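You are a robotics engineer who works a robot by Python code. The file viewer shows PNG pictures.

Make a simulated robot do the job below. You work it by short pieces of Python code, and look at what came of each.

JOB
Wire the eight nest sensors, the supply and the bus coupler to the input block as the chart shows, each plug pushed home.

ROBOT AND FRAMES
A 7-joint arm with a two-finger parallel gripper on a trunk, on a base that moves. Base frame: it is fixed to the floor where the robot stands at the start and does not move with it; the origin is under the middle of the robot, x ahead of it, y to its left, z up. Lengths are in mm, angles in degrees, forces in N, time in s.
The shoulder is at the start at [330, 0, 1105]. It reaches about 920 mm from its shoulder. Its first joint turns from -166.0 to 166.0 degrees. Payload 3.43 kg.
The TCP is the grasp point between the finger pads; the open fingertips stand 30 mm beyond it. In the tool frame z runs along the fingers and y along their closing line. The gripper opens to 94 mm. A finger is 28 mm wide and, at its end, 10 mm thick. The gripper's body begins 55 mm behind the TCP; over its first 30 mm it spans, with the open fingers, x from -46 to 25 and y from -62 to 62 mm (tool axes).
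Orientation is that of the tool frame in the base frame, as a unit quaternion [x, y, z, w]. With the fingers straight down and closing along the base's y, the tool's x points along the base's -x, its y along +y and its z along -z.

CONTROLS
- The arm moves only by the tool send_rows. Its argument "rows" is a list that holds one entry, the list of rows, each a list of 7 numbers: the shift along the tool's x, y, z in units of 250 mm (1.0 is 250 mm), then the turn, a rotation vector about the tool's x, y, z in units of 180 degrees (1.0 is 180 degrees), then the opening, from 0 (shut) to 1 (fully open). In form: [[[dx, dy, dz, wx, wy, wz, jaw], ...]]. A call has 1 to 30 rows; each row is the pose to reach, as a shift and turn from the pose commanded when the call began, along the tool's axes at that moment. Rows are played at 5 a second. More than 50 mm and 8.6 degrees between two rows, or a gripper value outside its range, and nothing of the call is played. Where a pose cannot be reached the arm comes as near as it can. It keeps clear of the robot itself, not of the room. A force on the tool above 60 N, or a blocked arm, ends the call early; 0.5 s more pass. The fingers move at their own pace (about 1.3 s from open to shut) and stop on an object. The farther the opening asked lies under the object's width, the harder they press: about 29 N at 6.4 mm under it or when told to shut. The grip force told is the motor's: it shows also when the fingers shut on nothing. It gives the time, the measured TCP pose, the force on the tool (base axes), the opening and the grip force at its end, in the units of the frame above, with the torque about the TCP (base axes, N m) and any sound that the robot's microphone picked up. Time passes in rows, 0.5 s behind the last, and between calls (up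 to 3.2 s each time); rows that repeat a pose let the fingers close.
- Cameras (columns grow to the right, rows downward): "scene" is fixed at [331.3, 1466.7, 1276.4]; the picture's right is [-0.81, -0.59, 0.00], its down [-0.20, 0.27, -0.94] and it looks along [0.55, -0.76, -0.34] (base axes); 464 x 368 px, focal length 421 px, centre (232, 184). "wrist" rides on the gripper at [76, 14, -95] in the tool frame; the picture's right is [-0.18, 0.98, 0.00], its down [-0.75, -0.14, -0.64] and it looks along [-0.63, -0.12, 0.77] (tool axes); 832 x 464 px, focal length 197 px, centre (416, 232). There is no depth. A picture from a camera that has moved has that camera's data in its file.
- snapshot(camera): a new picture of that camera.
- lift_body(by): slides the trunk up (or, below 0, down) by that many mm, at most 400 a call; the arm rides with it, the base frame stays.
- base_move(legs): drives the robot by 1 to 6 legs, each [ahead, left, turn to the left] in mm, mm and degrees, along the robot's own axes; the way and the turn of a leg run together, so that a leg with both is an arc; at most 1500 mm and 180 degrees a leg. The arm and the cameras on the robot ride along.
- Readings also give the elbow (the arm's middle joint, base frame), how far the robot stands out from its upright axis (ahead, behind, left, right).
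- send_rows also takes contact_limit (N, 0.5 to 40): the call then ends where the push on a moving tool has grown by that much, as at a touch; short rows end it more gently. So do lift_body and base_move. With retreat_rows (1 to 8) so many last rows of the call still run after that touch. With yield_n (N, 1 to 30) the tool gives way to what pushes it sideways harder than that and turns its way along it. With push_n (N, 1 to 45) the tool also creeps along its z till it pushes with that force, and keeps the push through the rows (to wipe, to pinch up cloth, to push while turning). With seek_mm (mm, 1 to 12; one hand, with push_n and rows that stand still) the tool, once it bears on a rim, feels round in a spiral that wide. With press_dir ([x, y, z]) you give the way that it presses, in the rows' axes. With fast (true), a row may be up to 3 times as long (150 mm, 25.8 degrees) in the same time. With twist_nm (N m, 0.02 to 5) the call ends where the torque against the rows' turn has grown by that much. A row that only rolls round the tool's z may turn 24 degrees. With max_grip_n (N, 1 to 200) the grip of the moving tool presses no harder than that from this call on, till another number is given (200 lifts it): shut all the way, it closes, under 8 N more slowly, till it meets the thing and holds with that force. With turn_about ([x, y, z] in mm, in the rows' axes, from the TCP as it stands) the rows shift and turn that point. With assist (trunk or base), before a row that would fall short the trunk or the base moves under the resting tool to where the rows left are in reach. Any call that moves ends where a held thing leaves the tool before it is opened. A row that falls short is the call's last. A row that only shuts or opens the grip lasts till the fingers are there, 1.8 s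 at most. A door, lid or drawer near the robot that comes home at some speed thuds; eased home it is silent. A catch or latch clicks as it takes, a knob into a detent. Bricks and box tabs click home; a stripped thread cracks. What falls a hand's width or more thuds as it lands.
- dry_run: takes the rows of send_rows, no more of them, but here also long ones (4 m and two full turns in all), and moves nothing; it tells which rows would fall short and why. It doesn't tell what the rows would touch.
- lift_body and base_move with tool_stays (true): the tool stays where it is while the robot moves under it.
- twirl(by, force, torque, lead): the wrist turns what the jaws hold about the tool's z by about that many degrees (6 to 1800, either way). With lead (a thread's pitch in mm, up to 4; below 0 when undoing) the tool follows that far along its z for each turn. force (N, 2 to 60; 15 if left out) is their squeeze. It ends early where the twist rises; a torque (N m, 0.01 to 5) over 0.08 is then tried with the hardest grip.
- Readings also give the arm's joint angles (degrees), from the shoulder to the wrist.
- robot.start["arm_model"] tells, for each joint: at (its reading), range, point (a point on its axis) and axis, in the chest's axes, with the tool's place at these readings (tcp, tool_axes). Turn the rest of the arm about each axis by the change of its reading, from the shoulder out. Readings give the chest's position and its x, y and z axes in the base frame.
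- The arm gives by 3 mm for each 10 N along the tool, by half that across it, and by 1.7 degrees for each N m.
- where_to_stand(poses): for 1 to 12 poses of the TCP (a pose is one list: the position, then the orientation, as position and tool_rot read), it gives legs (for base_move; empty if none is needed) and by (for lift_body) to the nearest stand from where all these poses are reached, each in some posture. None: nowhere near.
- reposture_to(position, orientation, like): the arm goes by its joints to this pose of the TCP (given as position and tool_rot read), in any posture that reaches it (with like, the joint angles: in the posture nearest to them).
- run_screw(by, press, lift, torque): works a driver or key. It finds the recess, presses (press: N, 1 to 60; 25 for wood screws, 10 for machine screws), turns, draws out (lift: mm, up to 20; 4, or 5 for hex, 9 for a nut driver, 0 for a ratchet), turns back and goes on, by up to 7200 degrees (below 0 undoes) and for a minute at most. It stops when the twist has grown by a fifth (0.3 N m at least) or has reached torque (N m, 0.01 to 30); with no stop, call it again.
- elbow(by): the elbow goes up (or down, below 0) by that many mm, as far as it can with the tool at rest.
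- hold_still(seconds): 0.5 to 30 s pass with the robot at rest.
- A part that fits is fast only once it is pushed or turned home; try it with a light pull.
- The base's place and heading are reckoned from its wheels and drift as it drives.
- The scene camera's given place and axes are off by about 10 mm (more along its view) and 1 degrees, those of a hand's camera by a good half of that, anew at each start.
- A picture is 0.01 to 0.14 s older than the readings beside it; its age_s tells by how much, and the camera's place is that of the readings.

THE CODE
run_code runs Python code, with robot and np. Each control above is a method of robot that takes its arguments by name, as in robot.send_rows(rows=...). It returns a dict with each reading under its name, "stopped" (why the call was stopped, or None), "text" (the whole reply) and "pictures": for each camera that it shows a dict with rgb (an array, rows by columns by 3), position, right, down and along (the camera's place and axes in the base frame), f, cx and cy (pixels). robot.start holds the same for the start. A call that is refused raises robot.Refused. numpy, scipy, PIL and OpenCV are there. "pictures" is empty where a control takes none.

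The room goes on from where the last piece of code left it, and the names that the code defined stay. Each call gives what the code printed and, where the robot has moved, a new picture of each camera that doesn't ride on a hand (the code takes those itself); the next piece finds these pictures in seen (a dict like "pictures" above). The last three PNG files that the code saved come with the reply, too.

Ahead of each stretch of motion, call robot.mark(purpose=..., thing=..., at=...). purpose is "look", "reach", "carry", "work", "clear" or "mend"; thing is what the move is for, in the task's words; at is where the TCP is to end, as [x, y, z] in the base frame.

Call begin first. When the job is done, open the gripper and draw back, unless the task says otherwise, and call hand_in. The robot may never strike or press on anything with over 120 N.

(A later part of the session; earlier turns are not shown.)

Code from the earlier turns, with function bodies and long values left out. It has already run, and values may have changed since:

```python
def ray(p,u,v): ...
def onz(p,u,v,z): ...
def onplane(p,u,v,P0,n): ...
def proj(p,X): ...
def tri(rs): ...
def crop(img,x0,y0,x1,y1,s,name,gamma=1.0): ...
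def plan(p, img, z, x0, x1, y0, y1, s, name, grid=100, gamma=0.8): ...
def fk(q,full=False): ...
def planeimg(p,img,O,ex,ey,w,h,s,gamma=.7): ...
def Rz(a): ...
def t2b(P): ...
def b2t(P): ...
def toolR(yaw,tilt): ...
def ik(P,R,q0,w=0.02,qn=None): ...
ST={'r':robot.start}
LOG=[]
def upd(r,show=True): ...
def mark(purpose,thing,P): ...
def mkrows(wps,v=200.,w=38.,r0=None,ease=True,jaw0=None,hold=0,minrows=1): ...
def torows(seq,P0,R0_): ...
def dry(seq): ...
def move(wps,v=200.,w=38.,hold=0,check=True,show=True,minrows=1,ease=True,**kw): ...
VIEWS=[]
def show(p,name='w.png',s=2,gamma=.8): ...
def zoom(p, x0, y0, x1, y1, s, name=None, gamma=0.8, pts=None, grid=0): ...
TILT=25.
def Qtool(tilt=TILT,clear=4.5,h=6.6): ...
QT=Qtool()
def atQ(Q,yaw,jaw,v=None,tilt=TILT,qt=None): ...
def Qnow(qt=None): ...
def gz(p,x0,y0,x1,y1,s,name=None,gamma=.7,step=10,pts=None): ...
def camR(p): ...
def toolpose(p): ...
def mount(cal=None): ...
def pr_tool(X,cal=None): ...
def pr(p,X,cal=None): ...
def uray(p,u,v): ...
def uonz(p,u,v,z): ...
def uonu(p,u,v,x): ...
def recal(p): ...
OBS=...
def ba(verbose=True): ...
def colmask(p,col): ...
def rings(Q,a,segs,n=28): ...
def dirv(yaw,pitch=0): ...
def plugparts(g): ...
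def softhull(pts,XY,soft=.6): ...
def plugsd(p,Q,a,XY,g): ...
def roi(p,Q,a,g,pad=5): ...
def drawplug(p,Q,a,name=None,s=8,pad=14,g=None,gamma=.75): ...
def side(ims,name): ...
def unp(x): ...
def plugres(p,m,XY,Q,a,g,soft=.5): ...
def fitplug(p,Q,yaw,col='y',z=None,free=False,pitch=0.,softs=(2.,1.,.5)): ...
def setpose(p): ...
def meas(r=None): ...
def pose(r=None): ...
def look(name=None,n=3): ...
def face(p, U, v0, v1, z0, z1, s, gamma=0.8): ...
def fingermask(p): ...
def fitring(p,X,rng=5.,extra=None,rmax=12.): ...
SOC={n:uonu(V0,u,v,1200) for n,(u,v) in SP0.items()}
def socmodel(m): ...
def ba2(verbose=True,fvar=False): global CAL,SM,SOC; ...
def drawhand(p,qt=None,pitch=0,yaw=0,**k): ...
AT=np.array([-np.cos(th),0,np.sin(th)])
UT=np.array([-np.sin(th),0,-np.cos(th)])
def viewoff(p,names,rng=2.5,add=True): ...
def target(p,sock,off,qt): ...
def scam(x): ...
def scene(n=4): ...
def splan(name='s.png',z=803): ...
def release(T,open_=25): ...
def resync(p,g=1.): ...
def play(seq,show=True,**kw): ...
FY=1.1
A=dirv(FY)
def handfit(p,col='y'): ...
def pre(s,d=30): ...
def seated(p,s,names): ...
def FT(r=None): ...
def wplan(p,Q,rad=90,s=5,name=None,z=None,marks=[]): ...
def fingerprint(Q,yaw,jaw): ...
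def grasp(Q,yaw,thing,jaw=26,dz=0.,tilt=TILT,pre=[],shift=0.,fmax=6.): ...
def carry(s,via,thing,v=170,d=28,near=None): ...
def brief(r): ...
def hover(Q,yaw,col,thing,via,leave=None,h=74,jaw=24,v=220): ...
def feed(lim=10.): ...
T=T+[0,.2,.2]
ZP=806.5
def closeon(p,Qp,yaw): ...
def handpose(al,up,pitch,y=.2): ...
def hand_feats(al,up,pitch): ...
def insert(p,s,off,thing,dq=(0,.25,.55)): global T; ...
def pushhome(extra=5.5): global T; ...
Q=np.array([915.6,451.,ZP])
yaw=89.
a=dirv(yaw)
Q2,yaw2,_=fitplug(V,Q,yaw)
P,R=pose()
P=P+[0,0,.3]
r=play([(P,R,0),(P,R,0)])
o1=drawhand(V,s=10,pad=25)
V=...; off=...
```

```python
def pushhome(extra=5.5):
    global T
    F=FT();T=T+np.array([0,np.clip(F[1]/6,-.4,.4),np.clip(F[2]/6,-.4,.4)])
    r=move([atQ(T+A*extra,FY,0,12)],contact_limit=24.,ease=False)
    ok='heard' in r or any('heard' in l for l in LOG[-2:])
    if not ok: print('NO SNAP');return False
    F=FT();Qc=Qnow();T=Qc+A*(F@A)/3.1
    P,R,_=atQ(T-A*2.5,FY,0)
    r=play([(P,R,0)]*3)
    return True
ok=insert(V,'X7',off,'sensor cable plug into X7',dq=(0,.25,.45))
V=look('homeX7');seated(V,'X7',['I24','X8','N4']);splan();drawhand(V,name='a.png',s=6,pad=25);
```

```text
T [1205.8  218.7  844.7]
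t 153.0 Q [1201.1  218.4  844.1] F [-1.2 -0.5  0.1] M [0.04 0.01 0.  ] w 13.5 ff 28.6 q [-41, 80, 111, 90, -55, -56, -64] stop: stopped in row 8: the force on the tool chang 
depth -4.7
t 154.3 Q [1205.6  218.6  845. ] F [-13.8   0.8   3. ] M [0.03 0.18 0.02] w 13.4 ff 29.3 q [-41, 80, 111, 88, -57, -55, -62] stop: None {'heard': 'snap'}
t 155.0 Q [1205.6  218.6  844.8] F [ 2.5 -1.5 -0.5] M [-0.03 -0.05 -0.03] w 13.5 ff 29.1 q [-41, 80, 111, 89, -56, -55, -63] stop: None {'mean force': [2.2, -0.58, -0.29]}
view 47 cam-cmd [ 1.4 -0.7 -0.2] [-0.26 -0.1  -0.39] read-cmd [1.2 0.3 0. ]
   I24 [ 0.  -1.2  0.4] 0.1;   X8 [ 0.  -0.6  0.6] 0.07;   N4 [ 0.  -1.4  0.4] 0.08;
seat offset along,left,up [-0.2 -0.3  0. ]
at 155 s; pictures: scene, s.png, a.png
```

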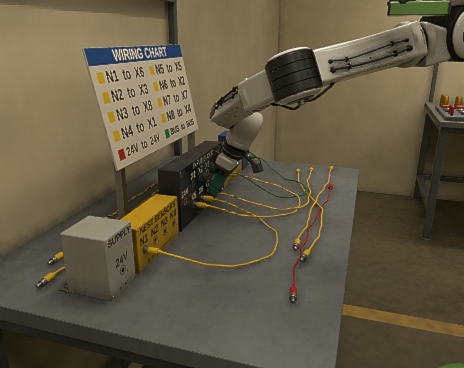

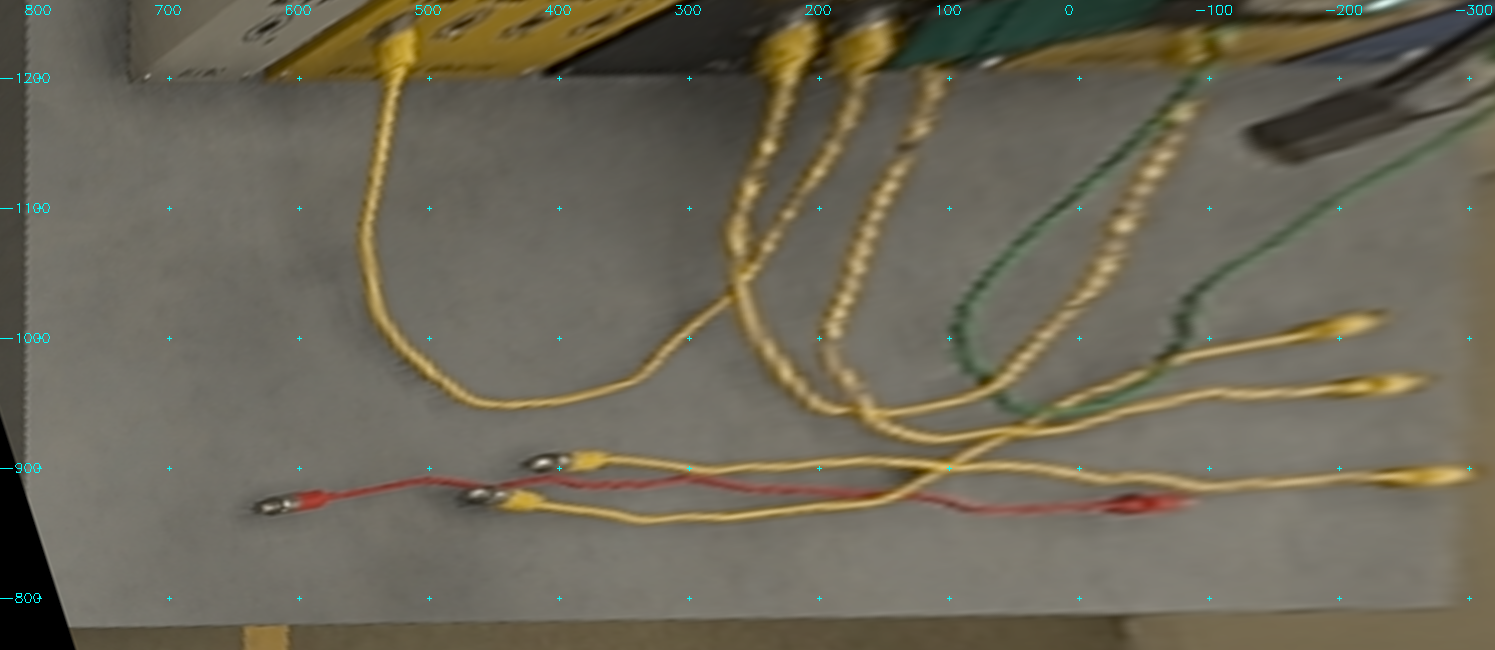

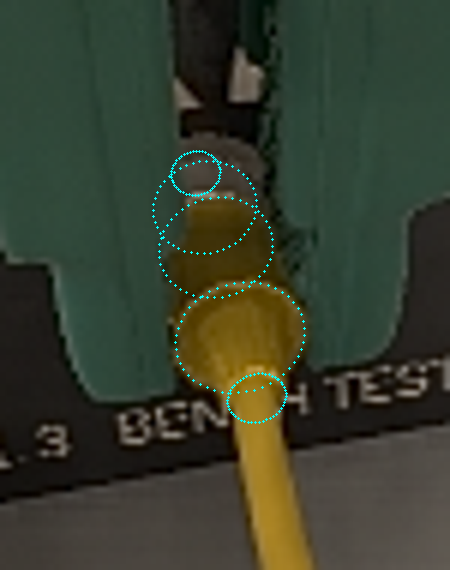

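```python
V,Q,yaw=hover([965,-240],-86,'y','sensor cable plug for N7',[([1090,120,945],-25)],leave='sensor cable plug in X7')
```

```text
t 155.8 Q [1207.1  217.8  844. ] F [-0.3 -0.5  0.7] M [-0.04 -0.03  0.  ] w 25.5 ff 0.0 q [-41, 79, 111, 88, -56, -55, -63] stop: None 
t 159.5 Q [ 964.1 -228.7  879.5] F [-0.   1.2 -0.3] M [-0.04 -0.01 -0.02] w 26.7 ff 0.0 q [3, 79, 108, 84, -78, -47, -5] stop: None 
view 48 cam-cmd [0.4 1.5 0. ] [ 0.14  0.01 -0.16] read-cmd [-0.1  1.3 -0.9]
plug [ 969.  -241.2  806.5] yaw -85.9 pitch 0.0 rms 0.099
at 159 s; pictures: scene, w.png, s.png, a.png
```

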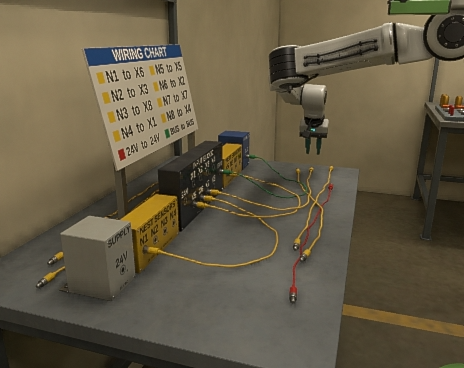

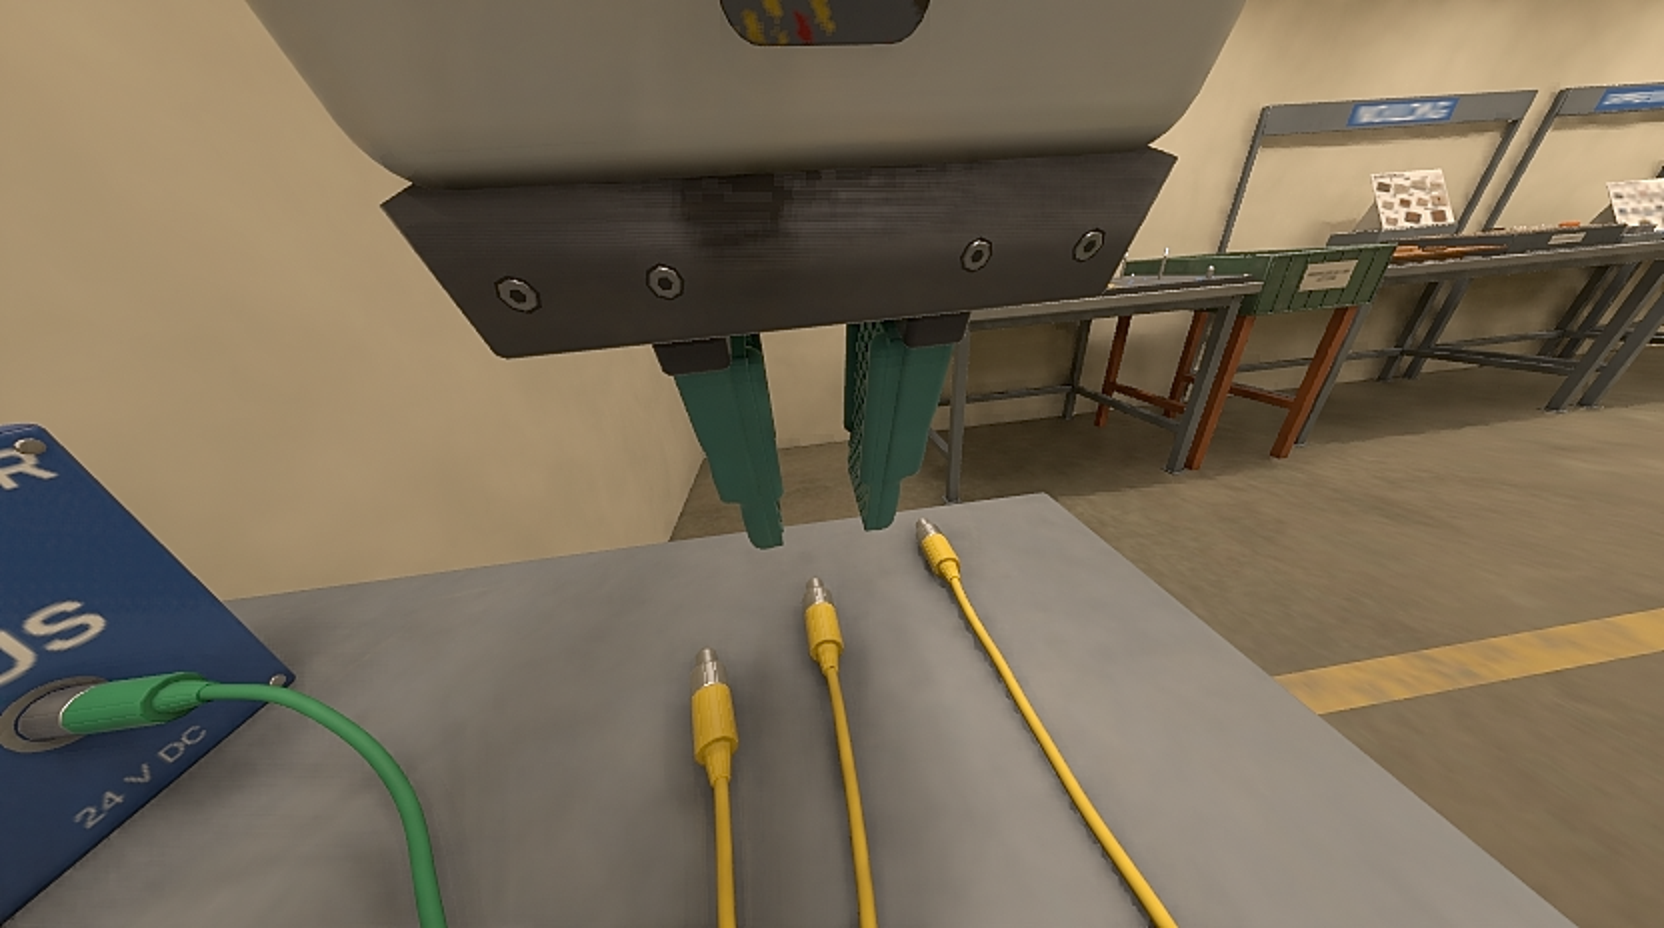

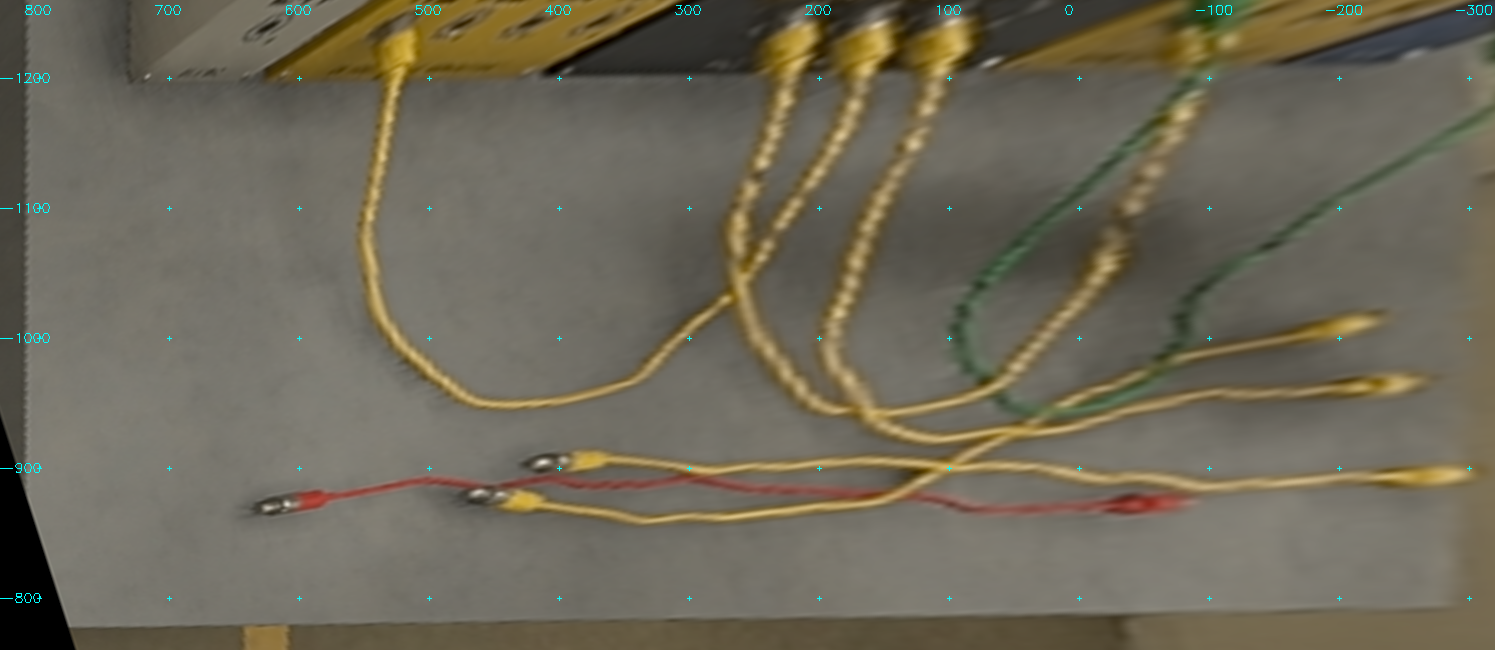

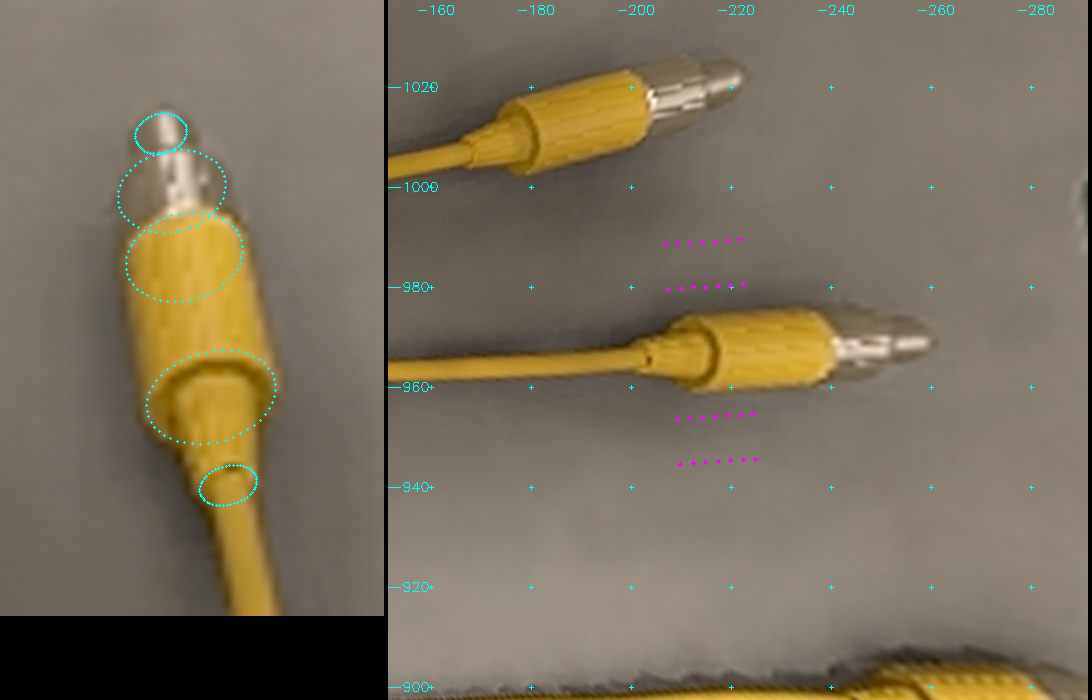

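```python
side([drawplug(V,SOC['BUS'],A,s=5,pad=12),drawplug(VIEWS[46],SOC['X5'],A,s=8),drawplug(VIEWS[46],SOC['IBUS'],A,s=8)],'b.png')
ok=grasp(Q,yaw,'sensor cable plug for N7',jaw=24)
if ok: V,off=carry('N7',[([972,-236,845],-83),([1060,-130,895],-40)],'sensor cable plug to N7',near=['X8','N6','N7','N8'])
import shutil;shutil.copy('b.png','c.png')
```

```text
t 161.2 Q [ 966.4 -241.   806.5] F [-0.2  0.1  0.3] M [ 0.01 -0.03  0.  ] w 24.4 ff 0.1 q [6, 72, 110, 74, -77, -41, 0] stop: None 
t 162.4 Q [ 966.8 -241.   806.5] F [ 0.1 -0.3  0.9] M [-0.07  0.02 -0.03] w 13.3 ff 29.0 q [6, 72, 110, 74, -77, -41, 0] stop: None {'mean force': [-0.02, 0.34, 0.77]}
t 164.4 Q [1035.7 -152.8  891.4] F [-0.3  0.3  0.4] M [-0.01  0.   -0.01] w 0.1 ff 20.4 q [-5, 81, 106, 94, -60, -57, -51] stop: stopped in row 8: the held thing left the too 
view 49 cam-cmd [-0.  -0.5  0.4] [-0.07  0.05 -0.02] read-cmd [0. 0. 0.]
   X8 [ 0.  -2.5 -2.5] 0.0;   N6 [0.  1.9 0.4] 0.07;   N7 [0.  1.8 0.3] 0.06;   N8 [0.  2.  0.1] 0.06;
at 164 s; pictures: scene, s.png, a.png, c.png
```

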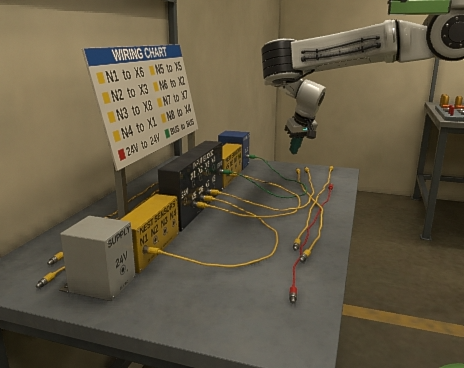

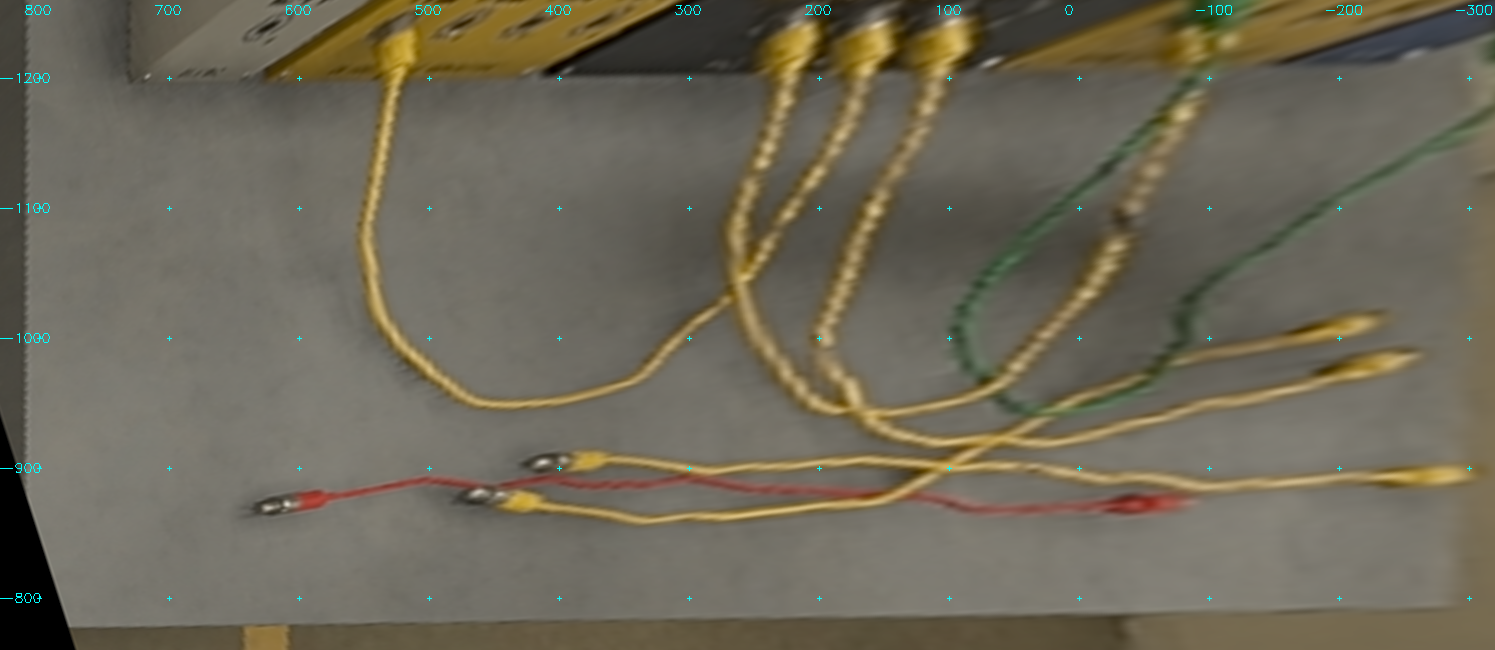

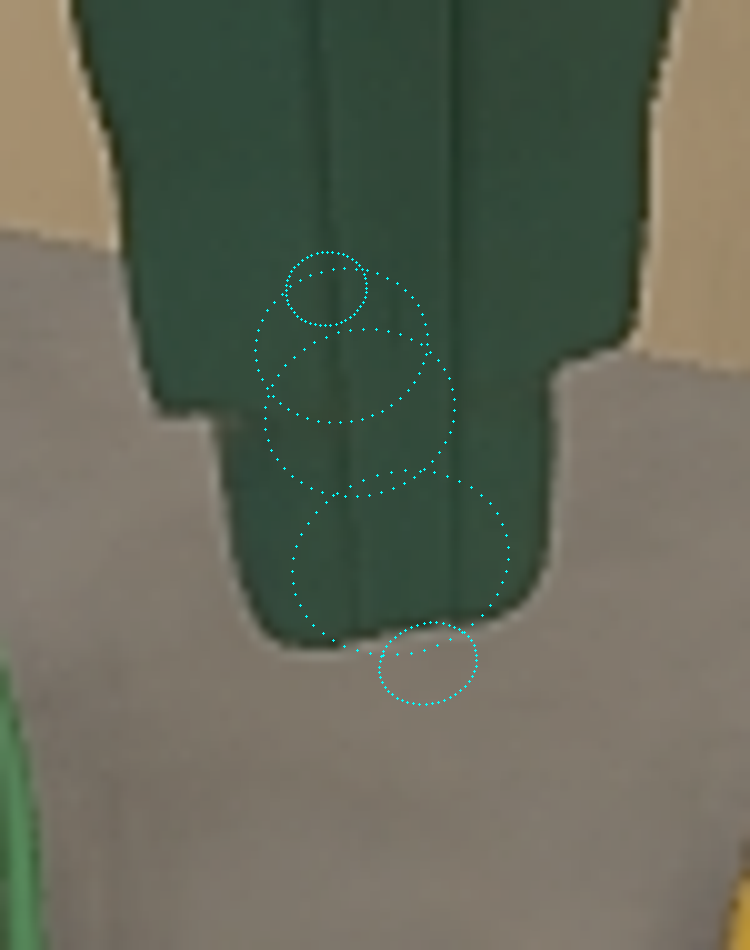

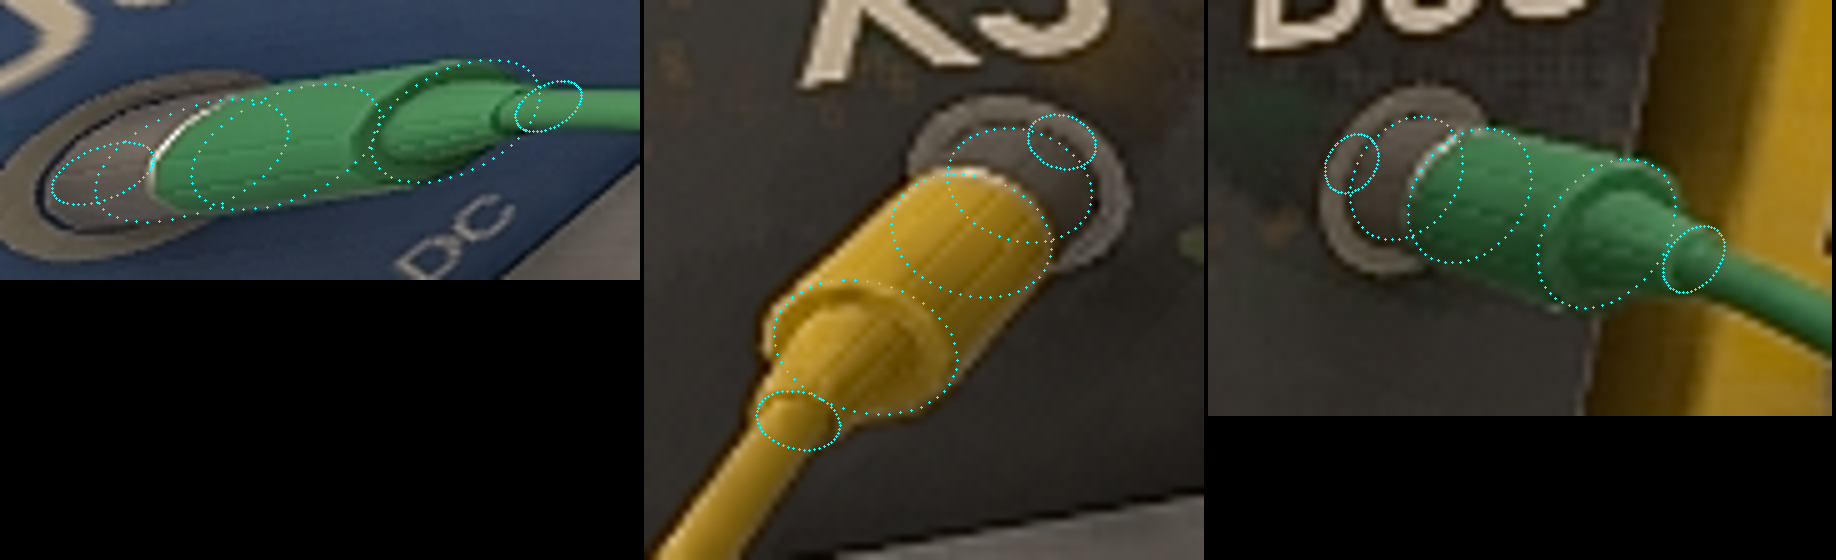

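```python
for n in OBS: OBS[n]=[o for o in OBS[n] if o[0]!=49]
def settilt(t,clear=4.5,h=7.0):
    global TILT,QT,AT,UT
    TILT=t;QT=Qtool(t,clear,h);th=np.radians(t);AT=np.array([-np.cos(th),0,np.sin(th)]);UT=np.array([-np.sin(th),0,-np.cos(th)])
def atQ(Q,yaw,jaw,v=None,tilt=None,qt=None):
    R=toolR(yaw,TILT if tilt is None else tilt);P=np.asarray(Q,float)-R@(QT if qt is None else qt)
    return (P,R,jaw) if v is None else (P,R,jaw,v)
settilt(20.);print(QT)
def fingerprint(Q,yaw,jaw):
    a=dirv(yaw);l=np.cross([0,0,1],a)
    return [Q+a*x+l*sg*y for sg in(1,-1) for x in np.arange(-33,-16,2.5) for y in(jaw/2,jaw/2+10.5)]
def hover(Q,yaw,col,thing,via,leave=None,h=70,jaw=24,v=220,purpose='reach'):
    w0=[]
    if leave:
        mark('clear',leave,pose()[0]-pose()[1][:,2]*45);w0=release(T)
    wps=w0+[atQ(p_,y_,26) for p_,y_ in via]+[atQ(np.r_[Q[:2],ZP+h]-dirv(yaw)*10,yaw,26)]
    mark(purpose,thing,wps[-1][0])
    r=move(wps,v=v)
    V=look(thing);resync(V);show(V);splan()
    Q,yaw,_=fitplug(V,Q,yaw,col,softs=(4.,2.,1.,.5))
    side([drawplug(V,Q,dirv(yaw)),wplan(V,Q-dirv(yaw)*20,70,5,marks=fingerprint(Q,yaw,jaw))],'a.png')
    return V,Q,yaw
V,Q,yaw=hover([986,-238],-78,'y','sensor cable plug for N7',[],purpose='mend',jaw=22)
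```

```text
[-17.34738      0.          33.96026884]
t 166.3 Q [ 984.  -229.   877.4] F [-0.6  0.4 -0.7] M [-0.01  0.03 -0.02] w 28.6 ff 0.2 q [6, 79, 107, 80, -78, -52, -12] stop: None 
view 50 cam-cmd [ 2.1 -0.2  1.8] [-0.13  0.01 -0.31] read-cmd [ 0.3 -0.7  0.8]
plug [ 989.9 -231.   806.5] yaw -69.8 pitch 0.0 rms 0.083
at 166 s; pictures: scene, w.png, s.png, a.png
```

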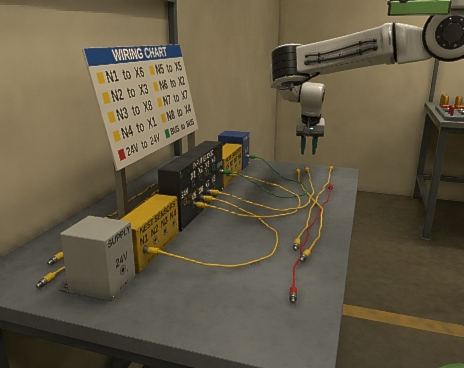

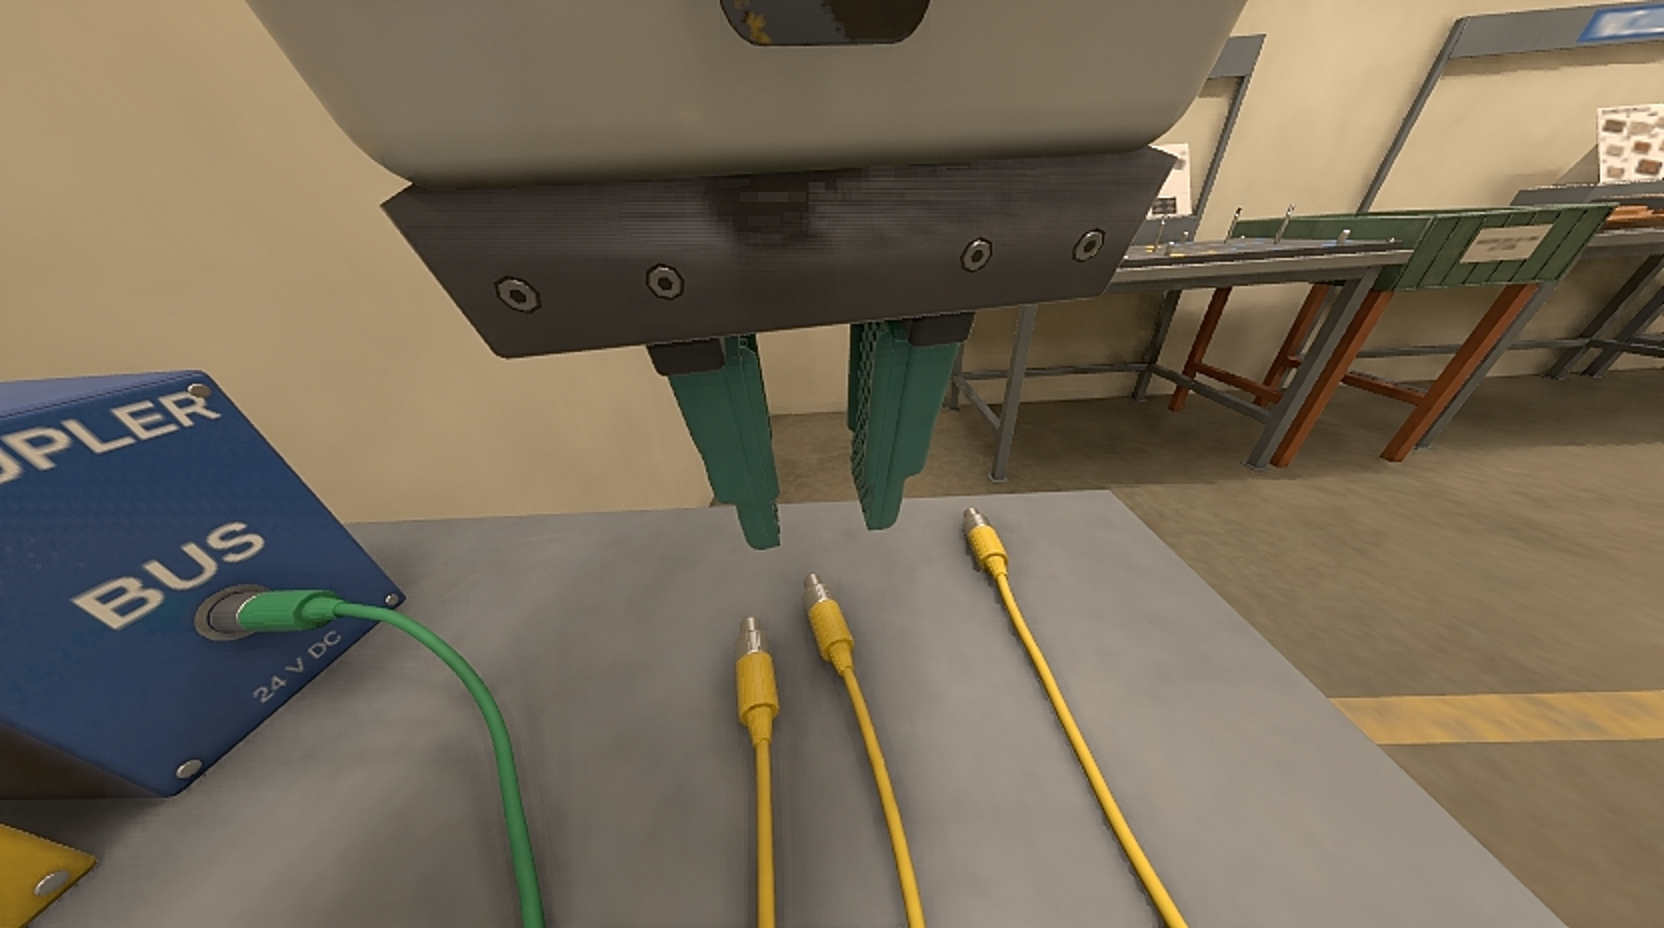

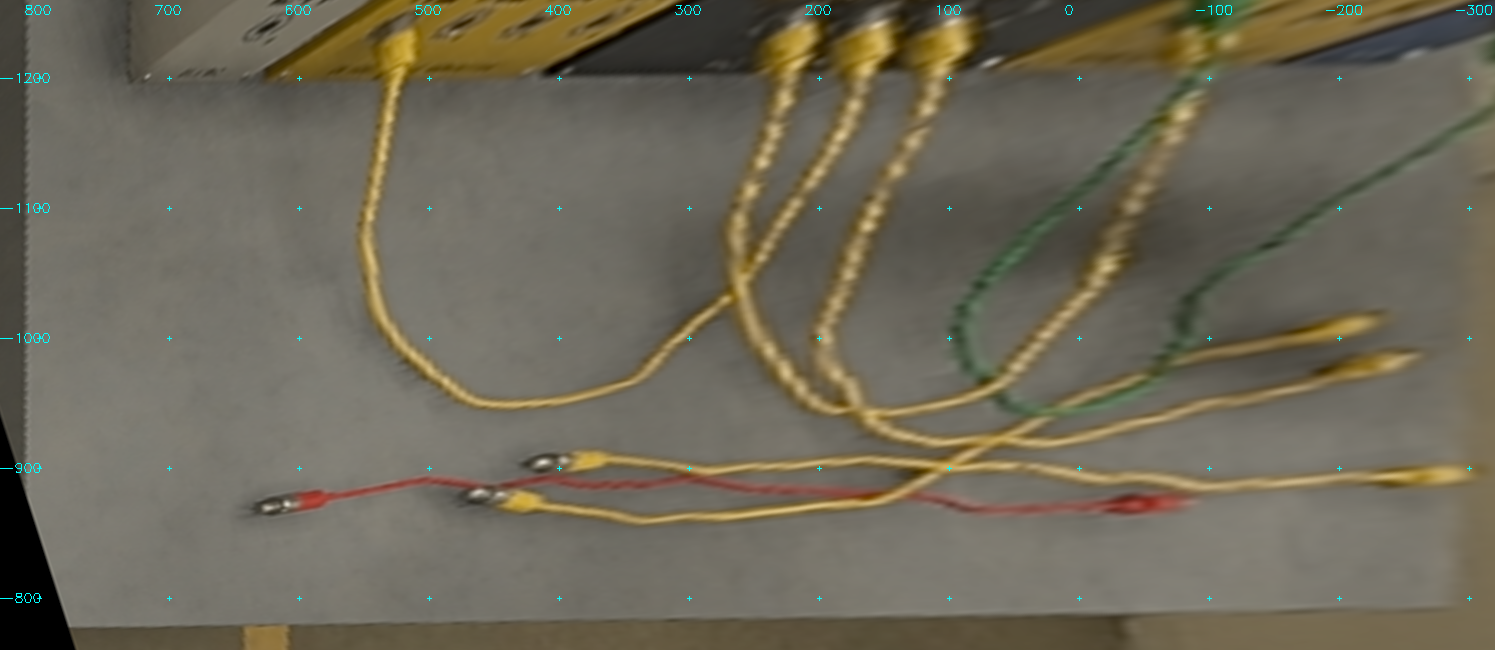

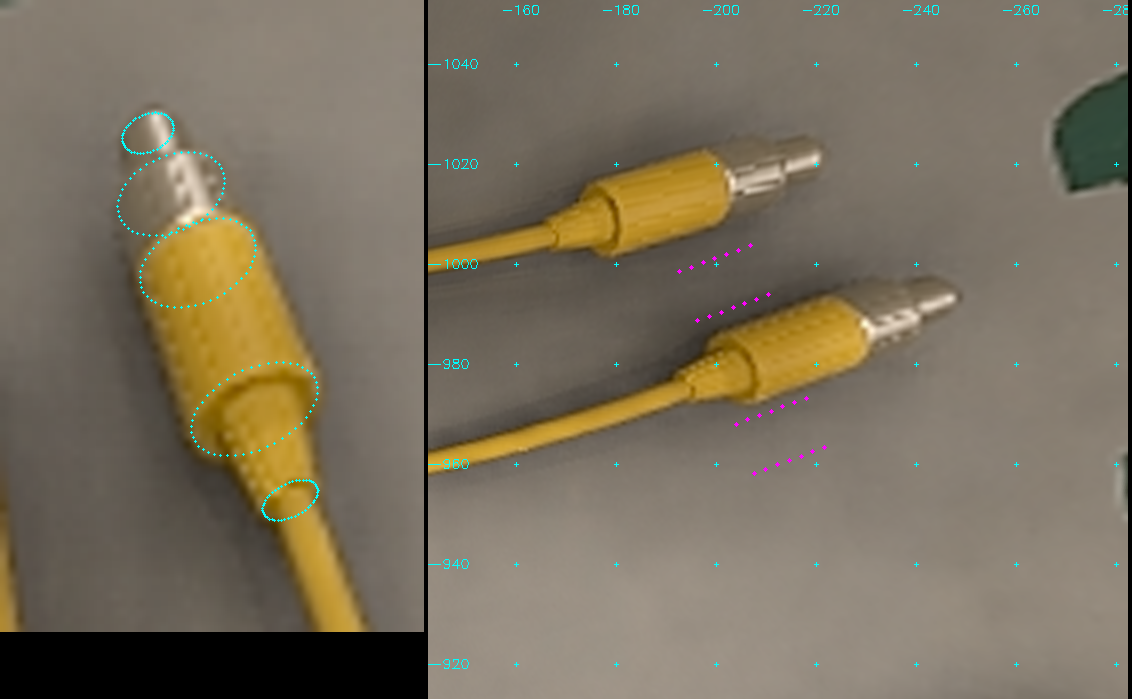

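```python
def down(Q,yaw,thing,col='y',jaw=24,shift=0.,purpose='reach',fwd=0.):
    a=dirv(yaw);l=np.cross([0,0,1],a);G=np.r_[Q[:2],ZP-1.0]+l*shift
    wps=[atQ(G+[0,0,26]+a*(fwd-3),yaw,jaw,130)]+([atQ(G+a*fwd+[0,0,3],yaw,jaw,40)] if fwd else [])+[atQ(G,yaw,jaw,40)]
    mark(purpose,thing,wps[-1][0])
    r=move(wps,hold=2)
    return check(yaw,col)
def check(yaw,col='y'):
    V=look('low');Pc,Rc=toolpose(V);Qc=Pc+Rc@QT
    Fz=ST['r'].get('mean force',ST['r']['force'])[2]
    Qp,yp,_=fitplug(V,Qc,yaw,col,z=Qc[2]-(0 if Fz>1.2 else .6),softs=(2.,1.,.5))
    a=dirv(yaw);l=np.cross([0,0,1],a);d=Qp-Qc
    print('Fz %.1f  plug along %.1f left %.1f dyaw %.1f'%(Fz,d@a,d@l,yp-yaw))
    V['fit']=(Qp,yp,Fz);return V
def close(V,col='y'):
    Qp,yp,Fz=V['fit'];Pc,Rc=toolpose(V);d=Qp-(Pc+Rc@QT);d[2]=0
    dz=-.7 if Fz<1.2 else (0 if Fz<4 else .5)
    R0_=pose()[1];y0=np.degrees(np.arctan2(-R0_[1,0],-R0_[0,0]));yc=np.degrees(np.arctan2(-Rc[1,0],-Rc[0,0]))
    P,R,_=atQ(Qnow()+d+[0,0,dz],y0+(yp-yc),0)
    r=play([(P,R,ST['jaw']),(P,R,0),(P,R,0),(P,R,0)])
    W_=look('grip');side([drawplug(V,Qp,dirv(yp),s=10,pad=25),drawhand(W_,s=10,pad=25)],'g.png')
    return 12.3<r['width']<14.6,W_
V=down(Q,yaw,'sensor cable plug for N7',jaw=22,purpose='mend')
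if V['fit'][2]<7: ok,Wg=close(V)
```

```text
t 168.2 Q [ 988.8 -229.9  807.4] F [-1.8  2.2  2.6] M [ 0.05  0.02 -0.01] w 22.0 ff 0.0 q [9, 73, 109, 73, -70, -49, -22] stop: None {'mean force': [-1.16, 1.76, 3.1]}
view 51 cam-cmd [-0.6  0.9  0.6] [ 0.15 -0.03  0.07] read-cmd [-1.1  1.1  1.9]
plug [ 988.6 -230.9  806. ] yaw -69.7 pitch 0.0 rms 0.077
Fz 3.1  plug along 0.5 left -1.0 dyaw 0.0
t 169.5 Q [ 987.8 -230.9  807.1] F [-1.2  2.5  7. ] M [ 0.11  0.06 -0.01] w 14.0 ff 29.4 q [9, 73, 109, 73, -71, -49, -22] stop: None {'mean force': [-1.97, 2.14, 6.16]}
view 52 cam-cmd [-0.7  1.3  1. ] [ 0.28 -0.01  0.22] read-cmd [-1.4  0.7  1.7]
at 170 s; pictures: scene, g.png
```

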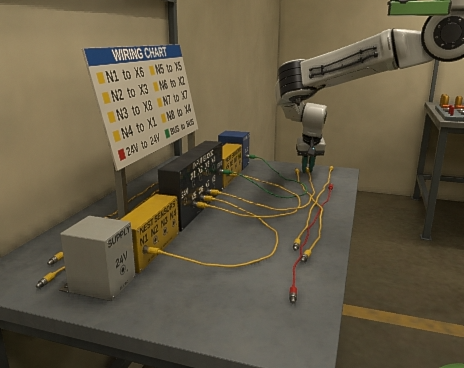

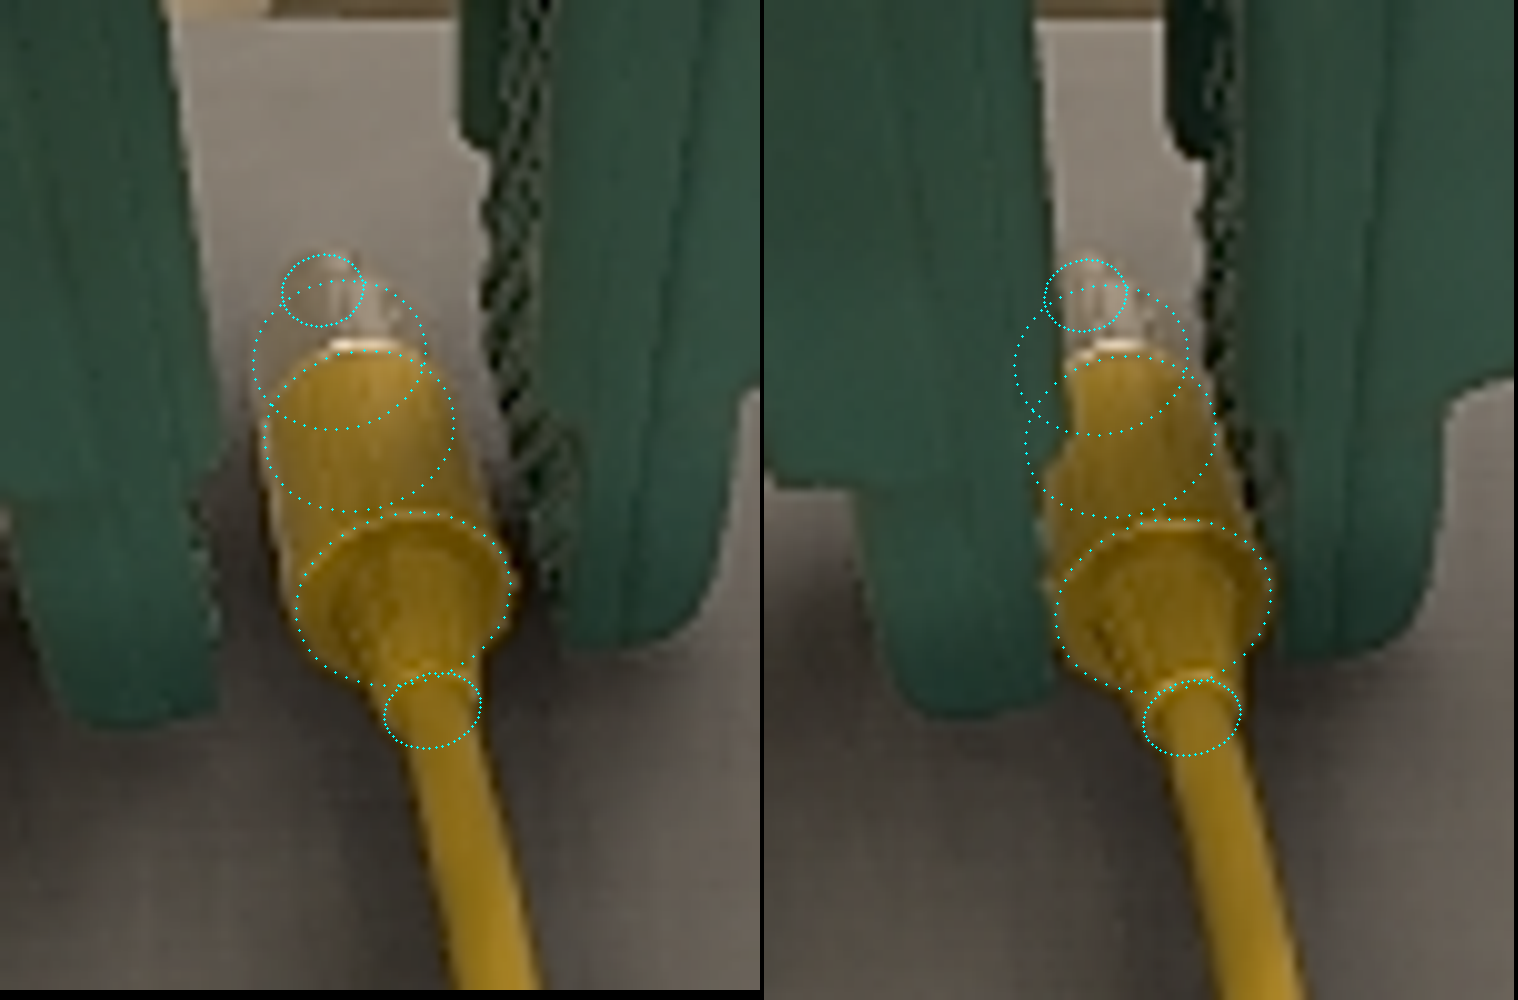

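```python
def carry(s,via,thing,v=170,d=28,near=None):
    wps=[atQ(p_,y_,0) for p_,y_ in via]+[atQ(pre(s,d+22)+[0,0,3],FY,0),atQ(pre(s,d),FY,0,70)]
    mark('carry',thing,wps[-1][0])
    r=move(wps,v=v)
    V=look('pre'+s);resync(V,.6);show(V);splan()
    if r['stopped']: return V,None
    off=viewoff(V,near);side([drawhand(Wg,s=10,pad=25),drawhand(V,s=10,pad=25)],'a.png')
    return V,off
V,off=carry('N7',[([992,-228,845],-68),([1070,-125,895],-35)],'sensor cable plug to N7',near=['X8','N6','N7','N8'])
```

```text
t 172.8 Q [1182.3  -59.5  844.8] F [-0.5  0.4 -1. ] M [-0.01  0.01  0.01] w 13.9 ff 28.9 q [-2, 77, 105, 65, -63, -65, -75] stop: None 
view 53 cam-cmd [ 0.4 -1.5  0.1] [0.35 0.15 0.01] read-cmd [-0.5  0.5  0.7]
   X8 [ 0.  -1.8  0.3] 0.1;   N6 [ 0.  -1.2  0.3] 0.04;   N7 [ 0.  -1.2  0.3] 0.08;   N8 [ 0.  -0.2  0.4] 0.13;
at 173 s; pictures: scene, w.png, s.png, a.png
```

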